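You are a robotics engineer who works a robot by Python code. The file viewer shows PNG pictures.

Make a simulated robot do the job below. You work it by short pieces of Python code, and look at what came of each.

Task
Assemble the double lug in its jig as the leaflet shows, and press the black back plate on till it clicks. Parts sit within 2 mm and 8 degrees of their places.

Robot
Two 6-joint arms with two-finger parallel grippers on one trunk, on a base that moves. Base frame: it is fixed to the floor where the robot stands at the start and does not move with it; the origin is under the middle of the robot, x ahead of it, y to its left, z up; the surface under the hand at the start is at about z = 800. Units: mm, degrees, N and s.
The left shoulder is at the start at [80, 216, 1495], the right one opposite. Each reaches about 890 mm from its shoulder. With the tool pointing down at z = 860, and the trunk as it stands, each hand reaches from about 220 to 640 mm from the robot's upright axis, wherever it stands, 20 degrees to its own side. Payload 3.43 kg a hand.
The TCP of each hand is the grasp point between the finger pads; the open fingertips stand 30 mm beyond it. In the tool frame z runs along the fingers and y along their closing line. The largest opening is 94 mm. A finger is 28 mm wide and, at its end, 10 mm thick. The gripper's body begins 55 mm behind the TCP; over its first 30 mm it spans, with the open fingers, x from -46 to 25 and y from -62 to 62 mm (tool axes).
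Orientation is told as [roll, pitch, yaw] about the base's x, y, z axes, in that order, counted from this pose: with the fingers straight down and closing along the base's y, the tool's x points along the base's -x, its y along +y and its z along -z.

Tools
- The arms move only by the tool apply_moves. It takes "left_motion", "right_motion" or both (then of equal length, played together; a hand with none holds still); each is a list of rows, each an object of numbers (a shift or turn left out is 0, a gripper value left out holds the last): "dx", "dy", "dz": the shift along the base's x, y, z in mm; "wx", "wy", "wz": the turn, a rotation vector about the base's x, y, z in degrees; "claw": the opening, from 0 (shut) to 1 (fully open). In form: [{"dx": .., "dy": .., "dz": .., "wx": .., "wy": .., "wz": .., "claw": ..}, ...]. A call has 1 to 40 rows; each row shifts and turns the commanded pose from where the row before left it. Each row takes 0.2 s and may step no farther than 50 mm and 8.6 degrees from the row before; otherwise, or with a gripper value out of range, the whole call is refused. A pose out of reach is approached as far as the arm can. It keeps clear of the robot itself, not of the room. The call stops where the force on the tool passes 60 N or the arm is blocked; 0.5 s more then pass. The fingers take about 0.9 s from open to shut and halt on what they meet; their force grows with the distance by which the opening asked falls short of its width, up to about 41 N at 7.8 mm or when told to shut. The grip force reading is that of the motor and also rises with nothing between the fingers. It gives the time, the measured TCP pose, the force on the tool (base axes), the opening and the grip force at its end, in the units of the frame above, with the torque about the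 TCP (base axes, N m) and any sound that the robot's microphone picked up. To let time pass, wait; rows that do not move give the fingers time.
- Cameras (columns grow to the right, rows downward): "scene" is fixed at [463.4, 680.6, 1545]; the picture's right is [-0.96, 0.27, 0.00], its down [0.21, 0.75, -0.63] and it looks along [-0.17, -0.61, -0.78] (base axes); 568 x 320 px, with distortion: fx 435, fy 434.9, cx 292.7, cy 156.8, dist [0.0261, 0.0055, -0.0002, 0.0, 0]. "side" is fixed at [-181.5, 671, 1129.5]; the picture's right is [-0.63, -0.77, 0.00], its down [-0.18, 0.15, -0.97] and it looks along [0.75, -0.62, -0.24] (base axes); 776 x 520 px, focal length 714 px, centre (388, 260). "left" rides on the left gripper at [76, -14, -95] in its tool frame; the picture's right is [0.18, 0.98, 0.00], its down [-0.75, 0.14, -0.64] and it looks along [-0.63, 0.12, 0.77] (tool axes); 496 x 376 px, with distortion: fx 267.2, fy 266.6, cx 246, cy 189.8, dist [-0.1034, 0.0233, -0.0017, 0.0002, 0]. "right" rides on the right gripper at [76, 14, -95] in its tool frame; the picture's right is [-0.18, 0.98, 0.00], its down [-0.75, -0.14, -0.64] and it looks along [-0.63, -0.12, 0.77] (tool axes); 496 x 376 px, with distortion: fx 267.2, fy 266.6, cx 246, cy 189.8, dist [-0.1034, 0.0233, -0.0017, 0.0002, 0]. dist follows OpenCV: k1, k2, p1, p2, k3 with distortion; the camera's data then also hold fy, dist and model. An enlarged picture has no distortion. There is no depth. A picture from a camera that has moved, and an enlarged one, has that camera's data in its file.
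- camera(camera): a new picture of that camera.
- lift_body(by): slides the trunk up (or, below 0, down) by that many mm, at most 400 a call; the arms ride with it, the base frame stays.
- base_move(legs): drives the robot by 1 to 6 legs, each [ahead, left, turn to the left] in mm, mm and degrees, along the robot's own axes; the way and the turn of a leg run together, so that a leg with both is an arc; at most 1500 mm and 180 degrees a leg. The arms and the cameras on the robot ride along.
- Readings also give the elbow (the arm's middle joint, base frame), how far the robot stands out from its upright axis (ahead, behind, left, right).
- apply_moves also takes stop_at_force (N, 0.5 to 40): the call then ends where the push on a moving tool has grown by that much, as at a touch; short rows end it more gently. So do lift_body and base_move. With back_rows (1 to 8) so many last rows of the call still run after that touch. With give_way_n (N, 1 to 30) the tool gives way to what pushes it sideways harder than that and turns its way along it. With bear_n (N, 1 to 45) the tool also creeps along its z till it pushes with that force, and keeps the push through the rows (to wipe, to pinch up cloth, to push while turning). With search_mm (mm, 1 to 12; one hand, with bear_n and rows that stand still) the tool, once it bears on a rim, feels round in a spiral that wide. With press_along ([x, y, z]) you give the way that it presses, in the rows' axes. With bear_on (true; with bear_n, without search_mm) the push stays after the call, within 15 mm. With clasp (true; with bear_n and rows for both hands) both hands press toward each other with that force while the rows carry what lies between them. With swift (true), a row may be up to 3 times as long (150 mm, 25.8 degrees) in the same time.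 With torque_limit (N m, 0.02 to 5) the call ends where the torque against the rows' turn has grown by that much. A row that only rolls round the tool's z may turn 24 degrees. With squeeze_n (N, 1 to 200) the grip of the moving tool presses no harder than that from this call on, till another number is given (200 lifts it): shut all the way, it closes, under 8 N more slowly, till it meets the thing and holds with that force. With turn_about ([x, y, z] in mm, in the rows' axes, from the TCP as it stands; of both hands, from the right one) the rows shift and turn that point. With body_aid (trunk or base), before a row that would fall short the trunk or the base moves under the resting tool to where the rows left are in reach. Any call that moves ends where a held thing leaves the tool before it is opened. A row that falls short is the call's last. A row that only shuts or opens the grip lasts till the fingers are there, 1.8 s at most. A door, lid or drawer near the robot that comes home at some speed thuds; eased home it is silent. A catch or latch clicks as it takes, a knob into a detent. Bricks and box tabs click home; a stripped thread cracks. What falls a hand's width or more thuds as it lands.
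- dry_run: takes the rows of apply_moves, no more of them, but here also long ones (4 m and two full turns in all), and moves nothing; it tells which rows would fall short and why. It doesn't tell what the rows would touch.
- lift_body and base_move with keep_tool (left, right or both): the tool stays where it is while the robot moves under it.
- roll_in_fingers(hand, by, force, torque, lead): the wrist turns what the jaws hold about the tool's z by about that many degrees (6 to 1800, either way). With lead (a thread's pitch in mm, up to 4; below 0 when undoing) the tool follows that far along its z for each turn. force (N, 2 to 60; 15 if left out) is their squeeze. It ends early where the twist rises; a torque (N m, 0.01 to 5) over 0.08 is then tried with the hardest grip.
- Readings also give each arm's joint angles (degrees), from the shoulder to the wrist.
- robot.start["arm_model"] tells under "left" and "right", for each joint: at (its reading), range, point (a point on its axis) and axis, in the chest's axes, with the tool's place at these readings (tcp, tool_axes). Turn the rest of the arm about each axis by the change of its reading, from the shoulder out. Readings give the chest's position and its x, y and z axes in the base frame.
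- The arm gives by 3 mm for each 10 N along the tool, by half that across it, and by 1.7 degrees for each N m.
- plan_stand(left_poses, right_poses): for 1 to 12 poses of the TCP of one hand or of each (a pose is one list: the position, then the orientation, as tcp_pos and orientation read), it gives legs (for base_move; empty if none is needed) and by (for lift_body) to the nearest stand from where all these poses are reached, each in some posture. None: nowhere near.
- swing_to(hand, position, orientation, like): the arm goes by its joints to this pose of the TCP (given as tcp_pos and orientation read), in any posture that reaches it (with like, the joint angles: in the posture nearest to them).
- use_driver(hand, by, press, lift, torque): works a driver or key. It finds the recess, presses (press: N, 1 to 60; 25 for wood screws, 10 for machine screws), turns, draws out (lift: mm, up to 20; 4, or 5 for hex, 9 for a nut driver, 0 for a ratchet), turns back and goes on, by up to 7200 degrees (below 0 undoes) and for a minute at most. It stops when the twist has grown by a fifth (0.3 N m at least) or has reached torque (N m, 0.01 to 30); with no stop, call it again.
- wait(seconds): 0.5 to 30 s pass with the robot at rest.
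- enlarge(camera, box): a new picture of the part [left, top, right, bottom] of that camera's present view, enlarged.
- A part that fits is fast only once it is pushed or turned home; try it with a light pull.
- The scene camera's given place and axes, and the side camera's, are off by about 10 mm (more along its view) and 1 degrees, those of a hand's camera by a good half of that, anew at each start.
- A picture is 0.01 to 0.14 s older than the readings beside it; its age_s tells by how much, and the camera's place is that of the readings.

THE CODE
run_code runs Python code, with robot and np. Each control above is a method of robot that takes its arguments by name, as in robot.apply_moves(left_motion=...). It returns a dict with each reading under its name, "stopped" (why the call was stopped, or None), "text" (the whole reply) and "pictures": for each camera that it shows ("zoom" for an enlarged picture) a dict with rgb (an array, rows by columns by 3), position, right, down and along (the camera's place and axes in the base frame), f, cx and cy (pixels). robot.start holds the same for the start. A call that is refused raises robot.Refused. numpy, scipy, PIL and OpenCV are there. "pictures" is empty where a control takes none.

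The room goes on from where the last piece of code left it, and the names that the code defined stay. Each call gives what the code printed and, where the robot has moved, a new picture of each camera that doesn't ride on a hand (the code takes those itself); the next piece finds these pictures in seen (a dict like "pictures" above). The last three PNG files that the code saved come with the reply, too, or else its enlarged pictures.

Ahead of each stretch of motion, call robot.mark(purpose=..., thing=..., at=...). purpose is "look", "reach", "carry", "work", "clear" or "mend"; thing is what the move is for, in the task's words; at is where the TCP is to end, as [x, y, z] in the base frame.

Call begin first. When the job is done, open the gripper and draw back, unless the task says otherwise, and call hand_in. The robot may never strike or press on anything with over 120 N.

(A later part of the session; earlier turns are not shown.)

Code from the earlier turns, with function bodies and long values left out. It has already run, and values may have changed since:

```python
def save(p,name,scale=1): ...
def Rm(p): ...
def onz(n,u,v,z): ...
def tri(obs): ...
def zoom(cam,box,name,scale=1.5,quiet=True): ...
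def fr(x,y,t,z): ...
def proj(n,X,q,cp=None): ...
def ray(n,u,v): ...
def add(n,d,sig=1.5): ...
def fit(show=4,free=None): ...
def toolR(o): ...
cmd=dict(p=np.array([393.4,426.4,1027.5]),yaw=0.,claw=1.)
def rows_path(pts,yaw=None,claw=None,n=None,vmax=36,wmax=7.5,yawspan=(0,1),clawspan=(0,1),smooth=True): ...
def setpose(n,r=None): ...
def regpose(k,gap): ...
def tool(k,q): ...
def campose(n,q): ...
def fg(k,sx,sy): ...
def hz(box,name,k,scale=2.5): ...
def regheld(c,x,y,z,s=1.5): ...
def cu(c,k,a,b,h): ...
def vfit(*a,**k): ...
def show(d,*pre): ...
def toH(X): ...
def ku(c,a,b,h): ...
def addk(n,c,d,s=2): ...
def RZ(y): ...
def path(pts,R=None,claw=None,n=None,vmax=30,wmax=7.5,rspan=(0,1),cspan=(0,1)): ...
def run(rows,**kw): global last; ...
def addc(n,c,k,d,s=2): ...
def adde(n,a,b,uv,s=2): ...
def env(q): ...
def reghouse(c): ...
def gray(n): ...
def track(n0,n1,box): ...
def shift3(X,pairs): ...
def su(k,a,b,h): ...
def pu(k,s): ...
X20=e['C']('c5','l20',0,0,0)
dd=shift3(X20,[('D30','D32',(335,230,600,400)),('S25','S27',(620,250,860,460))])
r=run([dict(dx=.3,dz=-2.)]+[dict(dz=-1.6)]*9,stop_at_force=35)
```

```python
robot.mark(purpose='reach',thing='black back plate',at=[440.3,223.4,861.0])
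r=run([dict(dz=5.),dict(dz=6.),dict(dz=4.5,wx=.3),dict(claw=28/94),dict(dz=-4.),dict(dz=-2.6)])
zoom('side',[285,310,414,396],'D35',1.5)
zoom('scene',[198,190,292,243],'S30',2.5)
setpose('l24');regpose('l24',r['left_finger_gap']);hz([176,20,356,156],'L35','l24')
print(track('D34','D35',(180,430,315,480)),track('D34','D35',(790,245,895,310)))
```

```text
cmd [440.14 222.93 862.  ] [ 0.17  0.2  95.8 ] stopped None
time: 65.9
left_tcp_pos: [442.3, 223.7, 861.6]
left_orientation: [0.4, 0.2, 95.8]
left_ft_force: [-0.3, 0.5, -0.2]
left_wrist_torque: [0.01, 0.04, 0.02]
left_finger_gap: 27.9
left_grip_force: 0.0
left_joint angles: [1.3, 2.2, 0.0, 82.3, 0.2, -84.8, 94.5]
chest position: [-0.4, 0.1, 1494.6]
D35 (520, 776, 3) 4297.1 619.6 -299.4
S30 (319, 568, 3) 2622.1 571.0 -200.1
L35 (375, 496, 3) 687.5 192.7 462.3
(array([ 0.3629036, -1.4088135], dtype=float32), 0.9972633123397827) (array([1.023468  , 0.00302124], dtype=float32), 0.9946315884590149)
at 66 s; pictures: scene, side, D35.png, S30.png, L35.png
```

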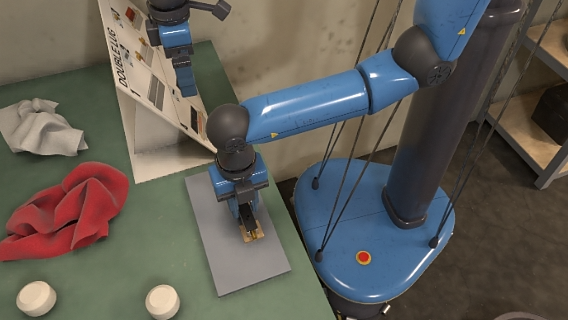

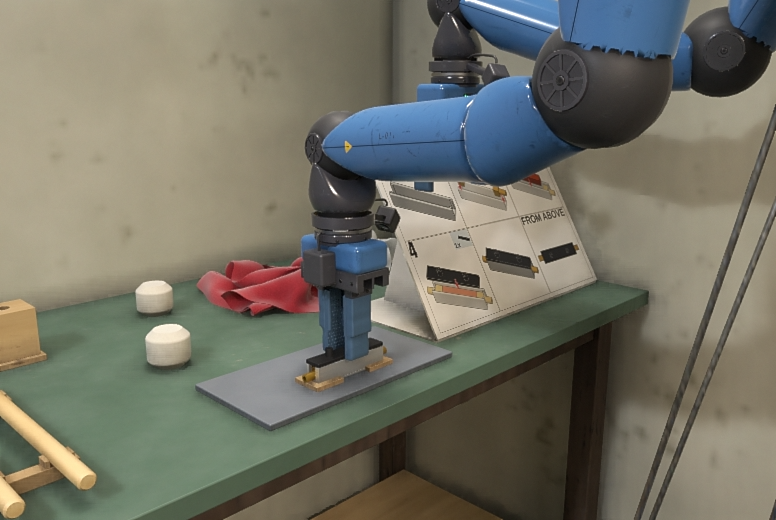

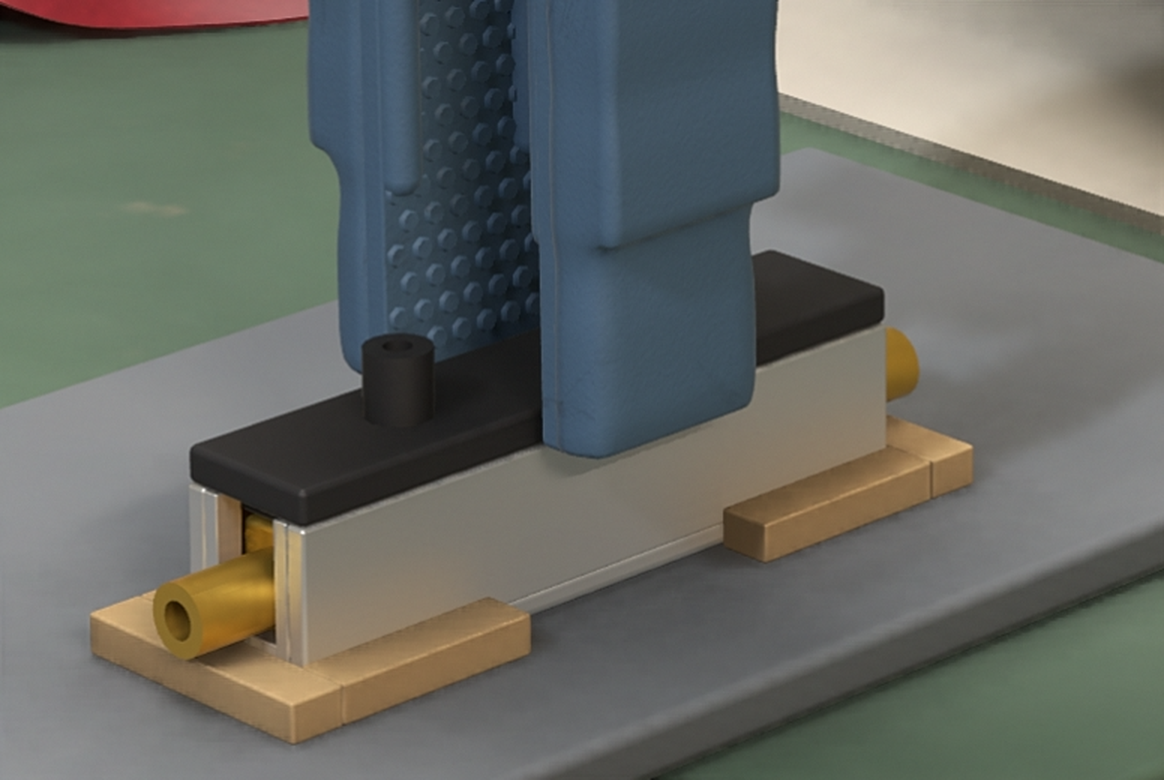

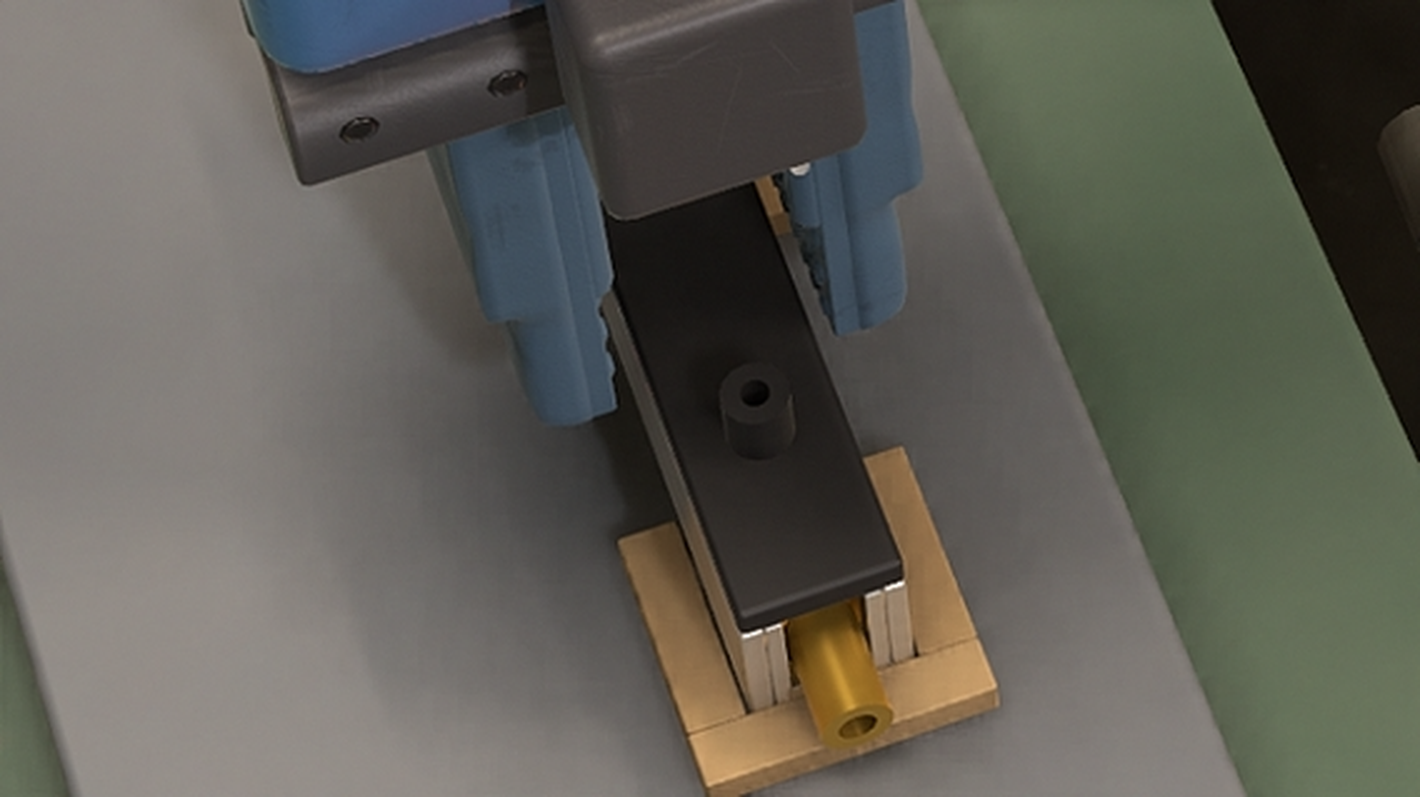

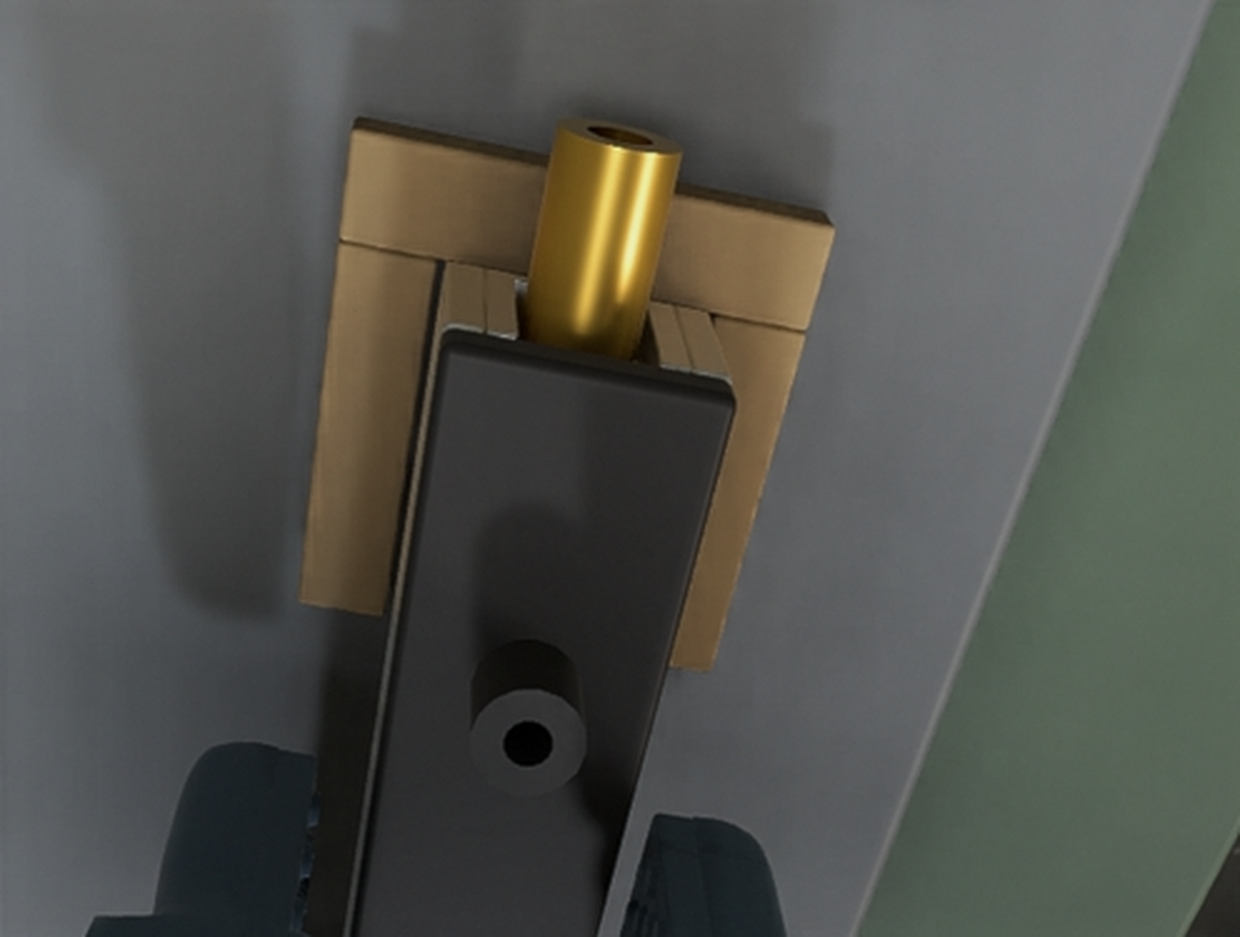

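```python
r=run([dict(dx=-.8,dz=-.4),dict(claw=0)],squeeze_n=15)
assert 20<r['left_finger_gap']<22.3
robot.mark(purpose='work',thing='black back plate',at=[440.3,223.4,863.5])
r=run([dict(dz=1.2),dict(dz=1.2)],stop_at_force=6)
zoom('side',[285,310,414,396],'D36',1.5)
zoom('scene',[198,190,292,243],'S31',2.5)
print('plate',track('D35','D36',(180,430,315,480)),track('D35','D36',(790,245,895,310)))
print('housing/pins',track('D35','D36',(150,585,215,650)),track('D35','D36',(870,330,925,405)),track('D35','D36',(270,520,320,560)))
```

```text
cmd [439.34 222.93 861.6 ] [ 0.17  0.2  95.8 ] stopped None
time: 67.4
left_tcp_pos: [440.5, 222.5, 860.3]
left_orientation: [0.4, 0.2, 95.8]
left_ft_force: [-0.1, 0.4, 1.1]
left_wrist_torque: [-0.04, 0.02, -0.01]
left_finger_gap: 21.4
left_grip_force: 12.4
left_joint angles: [1.2, 2.1, 0.0, 82.3, 0.2, -84.8, 94.6]
chest position: [-0.5, -0.1, 1494.6]
cmd [439.34 222.93 864.  ] [ 0.17  0.2  95.8 ] stopped None
time: 68.2
left_tcp_pos: [441.3, 223.4, 862.7]
left_orientation: [0.4, 0.2, 95.8]
left_ft_force: [1.1, -0.4, -2.5]
left_wrist_torque: [0.01, -0.05, 0.04]
left_finger_gap: 21.4
left_grip_force: 12.1
left_joint angles: [1.3, 1.9, 0.0, 82.9, 0.2, -85.2, 94.5]
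chest position: [-0.2, 0.1, 1494.5]
D36 (520, 776, 3) 4297.1 619.6 -299.4
S31 (319, 568, 3) 2622.1 571.0 -200.1
plate (array([ -5.365242, -10.309479], dtype=float32), 0.9948667883872986) (array([ -4.058075, -10.325203], dtype=float32), 0.9949255585670471)
housing/pins (array([ -5.0708084, -10.003326 ], dtype=float32), 0.9538654088973999) (array([-3.3480835, -9.817932 ], dtype=float32), 0.9849874377250671) (array([ -5.4877167, -10.7173   ], dtype=float32), 0.9795639514923096)
at 68 s; pictures: scene, side, D36.png, S31.png
```

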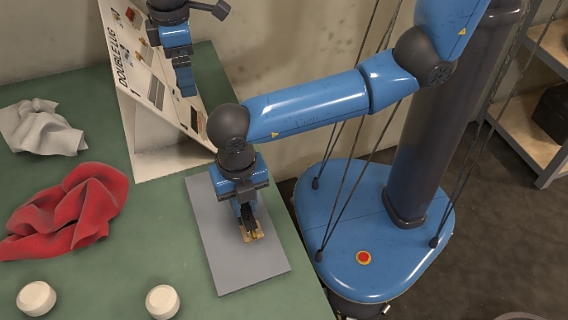

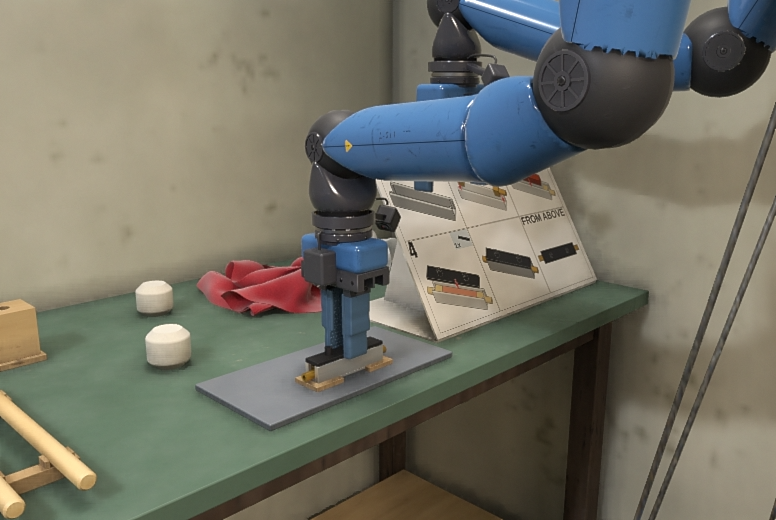

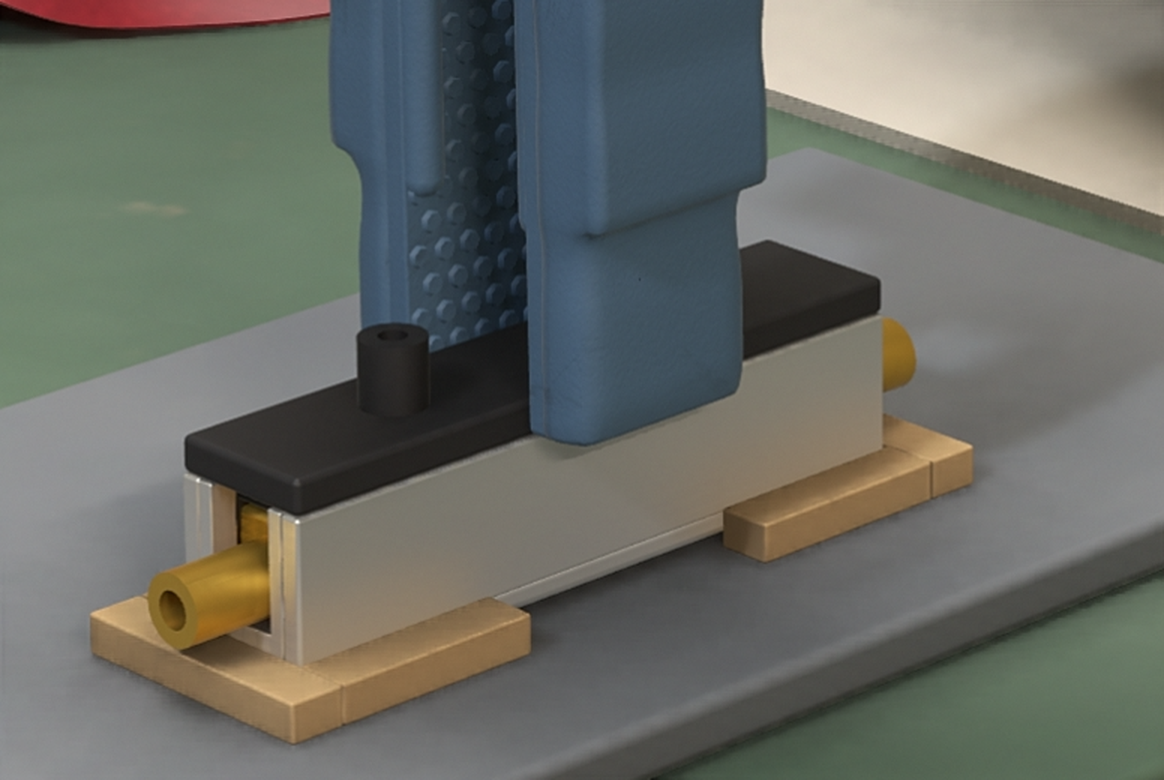

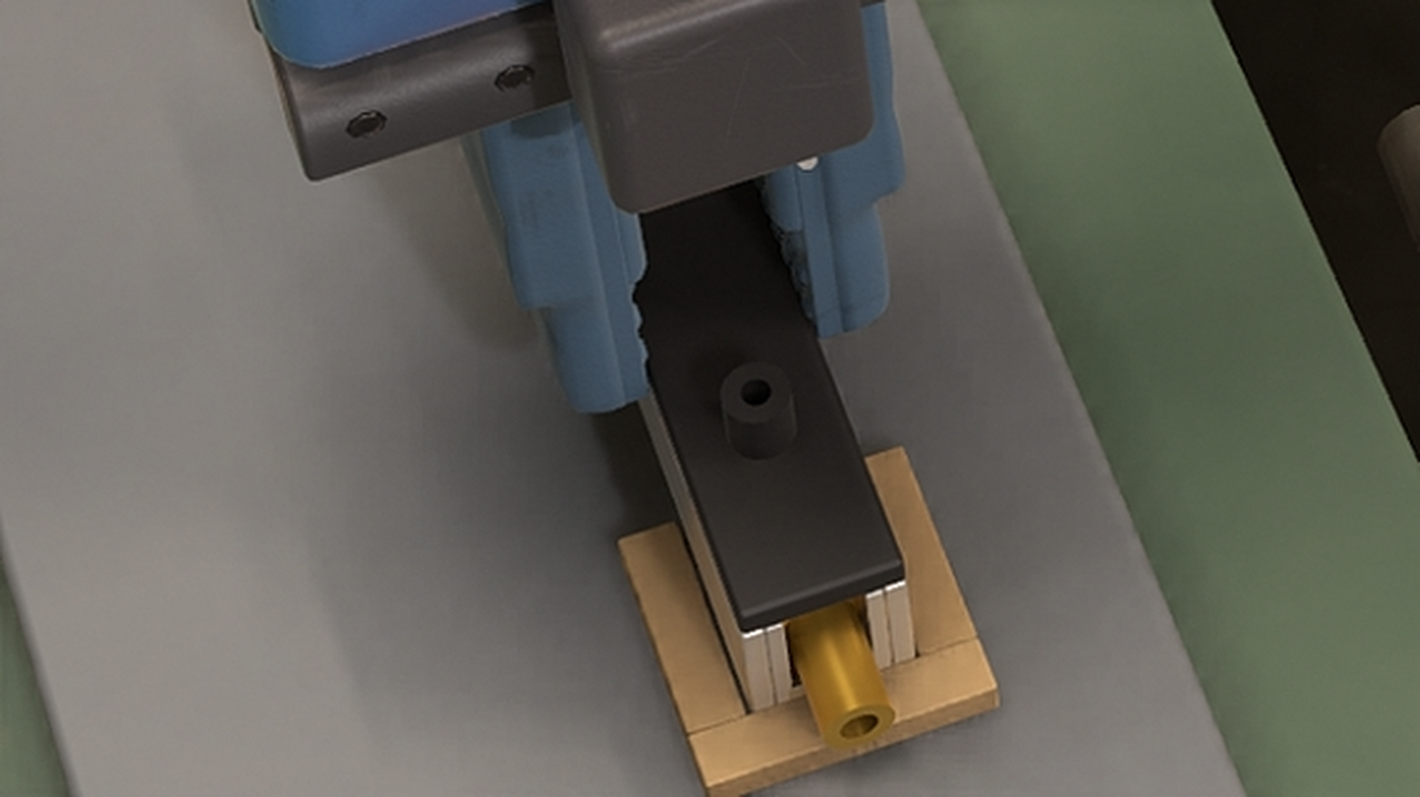

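```python
robot.mark(purpose='carry',thing='double lug',at=[440.5,223.0,860.5])
r=run([dict(dz=-1.4),dict(dz=-1.3)],stop_at_force=6)
robot.mark(purpose='clear',thing='double lug',at=[430,300,985])
p0=cmd['p'].copy()
r=run([dict(claw=32/94)])
r=run(path([[p0[0],p0[1],925],[430,300,985]],claw=1.0,cspan=(.15,1),vmax=32))
zoom('side',[285,310,414,396],'D37',1.5)
zoom('scene',[198,186,298,243],'S32',2.5)
setpose('l25');regpose('l25',r['left_finger_gap']);hz([176,0,356,136],'L37','l25')
print('plate',track('D35','D37',(180,430,315,480)),track('D35','D37',(790,245,895,310)))
print('housing/pins',track('D35','D37',(150,585,215,650)),track('D35','D37',(870,330,925,405)),track('D35','D37',(270,520,320,560)))
```

```text
cmd [439.34 222.93 861.3 ] [ 0.17  0.2  95.8 ] stopped None
time: 69.5
left_tcp_pos: [441.3, 223.8, 861.4]
left_orientation: [0.4, 0.2, 95.8]
left_ft_force: [1.0, -0.3, -0.7]
left_wrist_torque: [-0.05, -0.03, 0.06]
left_finger_gap: 21.4
left_grip_force: 12.5
left_joint angles: [1.3, 1.9, 0.0, 82.6, 0.2, -84.9, 94.5]
chest position: [-0.1, 0.1, 1494.5]
cmd [439.34 222.93 861.3 ] [ 0.17  0.2  95.8 ] stopped None
time: 70.5
left_tcp_pos: [440.8, 223.7, 861.5]
left_orientation: [0.4, 0.2, 95.9]
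left_ft_force: [-0.4, -0.7, 0.0]
left_mean force: [0.67, 0.0, -0.95]
left_wrist_torque: [0.02, -0.03, 0.01]
left_finger_gap: 32.3
left_grip_force: 0.0
left_joint angles: [1.3, 1.8, 0.0, 82.9, 0.2, -85.0, 94.6]
chest position: [-0.3, -0.0, 1494.6]
cmd [430. 300. 985.] [ 0.17  0.2  95.8 ] stopped None
time: 72.8
left_tcp_pos: [428.6, 301.6, 985.4]
left_orientation: [0.1, 0.4, 95.9]
left_ft_force: [0.9, -0.6, 0.0]
left_wrist_torque: [0.02, -0.02, 0.0]
left_finger_gap: 94.0
left_grip_force: 0.0
left_joint angles: [13.9, 1.4, 0.0, 105.5, 0.4, -107.1, 82.1]
chest position: [-0.4, -0.0, 1494.6]
D37 (520, 776, 3) 4297.1 619.6 -299.4
S32 (319, 568, 3) 2436.4 534.1 -163.3
L37 (375, 496, 3) 674.9 193.2 511.7
plate (array([-3.9735374,  1.4808197], dtype=float32), 0.9897002577781677) (array([-2.9067993,  1.2167816], dtype=float32), 0.9928409457206726)
housing/pins (array([-3.1401672,  1.6593475], dtype=float32), 0.9762098789215088) (array([-3.0035706 ,  0.77737427], dtype=float32), 0.9821109175682068) (array([-3.841507 ,  1.4932709], dtype=float32), 0.9732653498649597)
at 73 s; pictures: scene, side, D37.png, S32.png, L37.png
```

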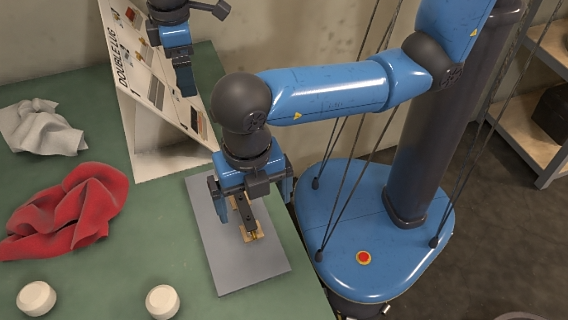

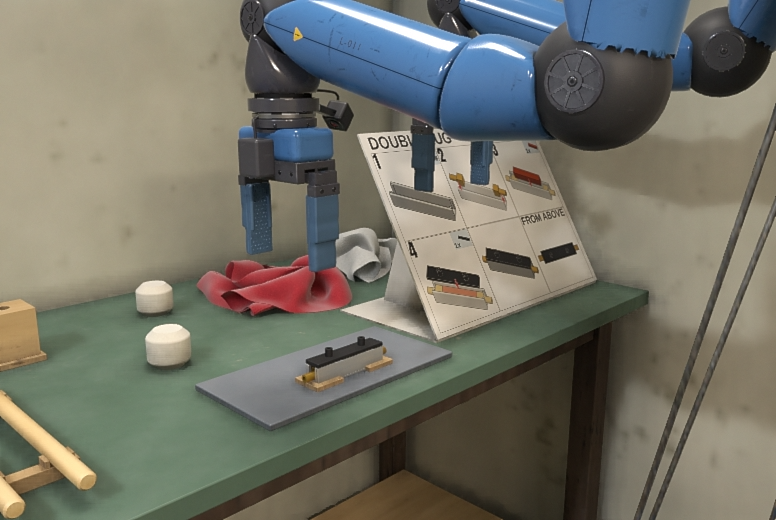

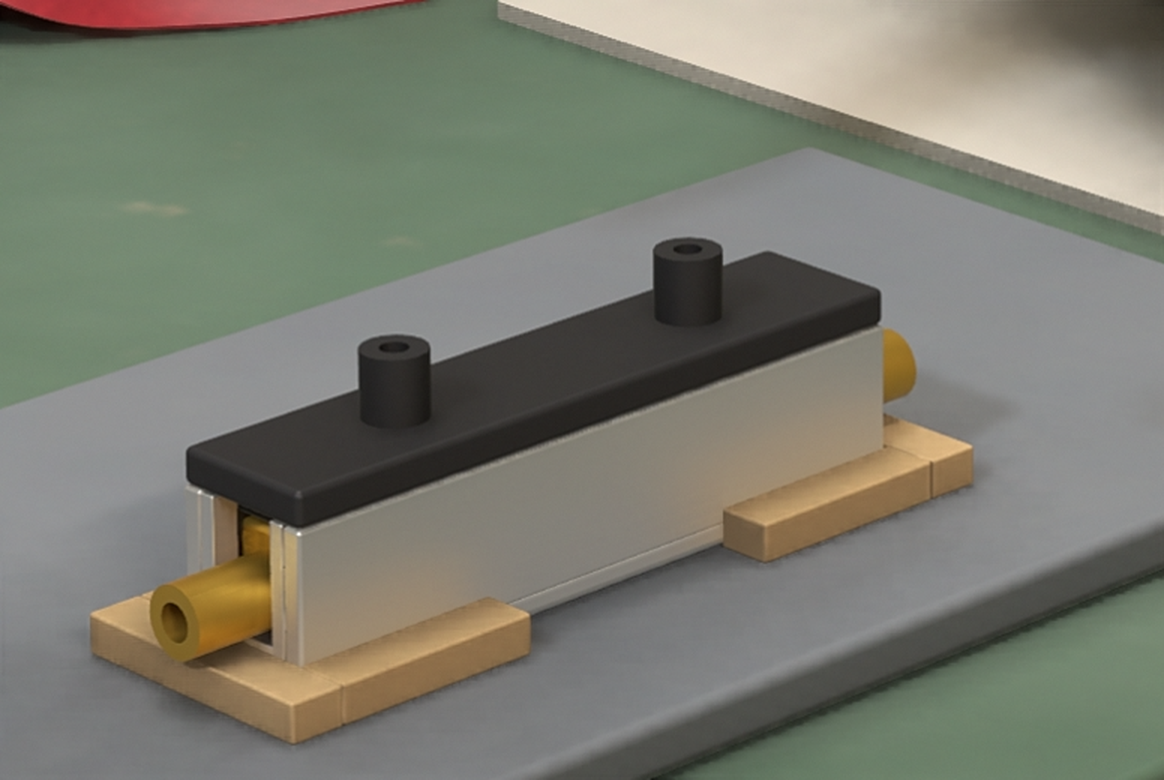

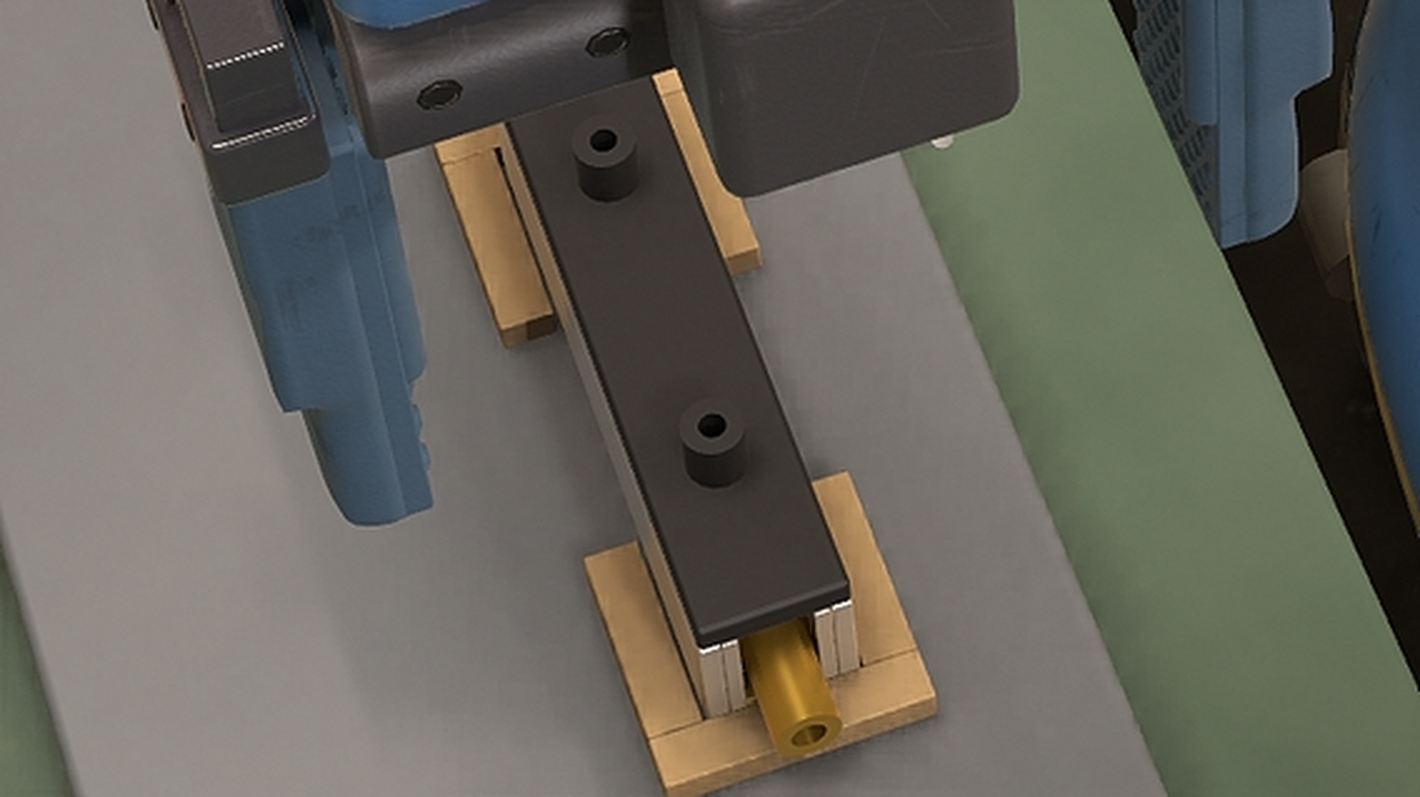

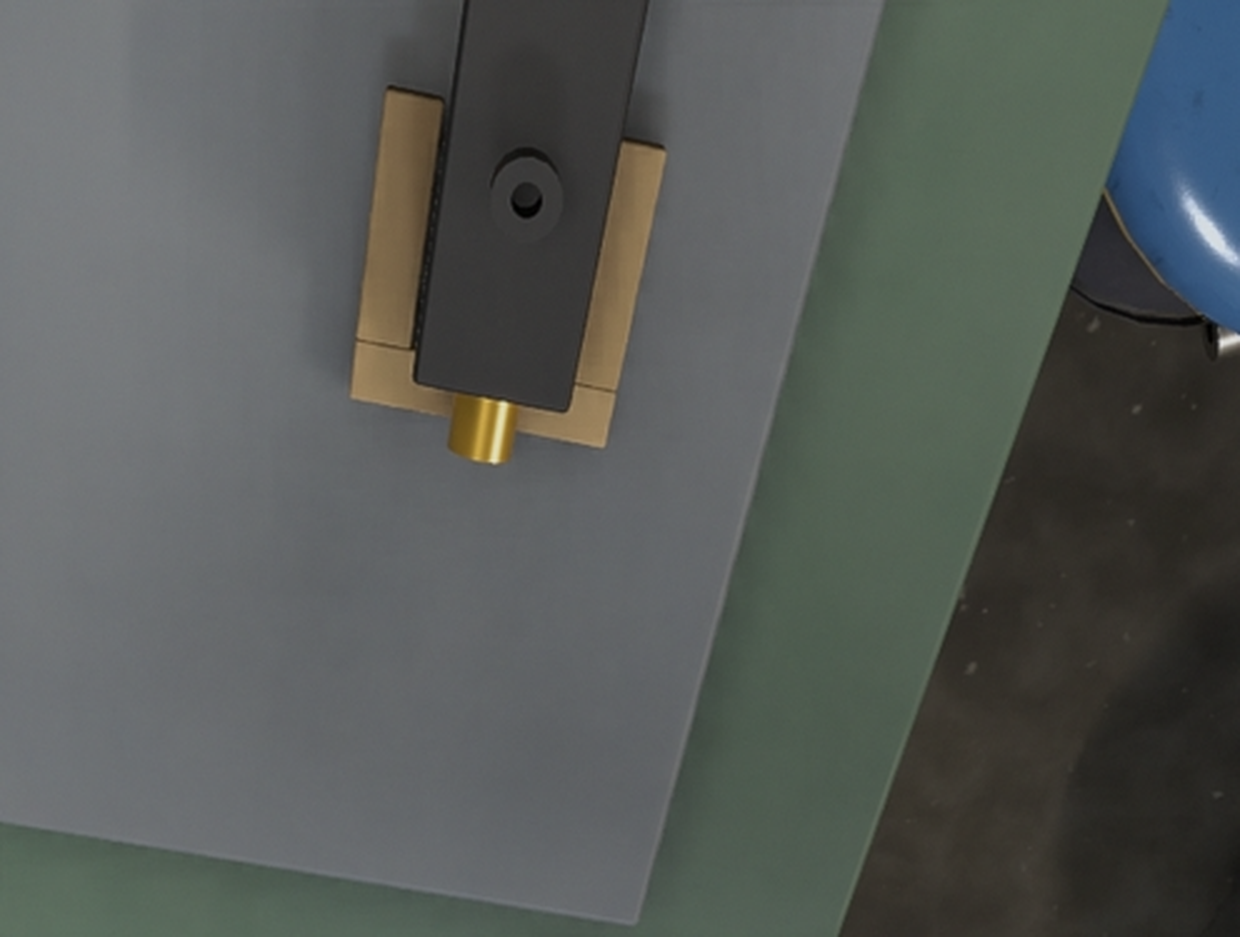

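Request:
hand_in()

```text
Handed in.
```

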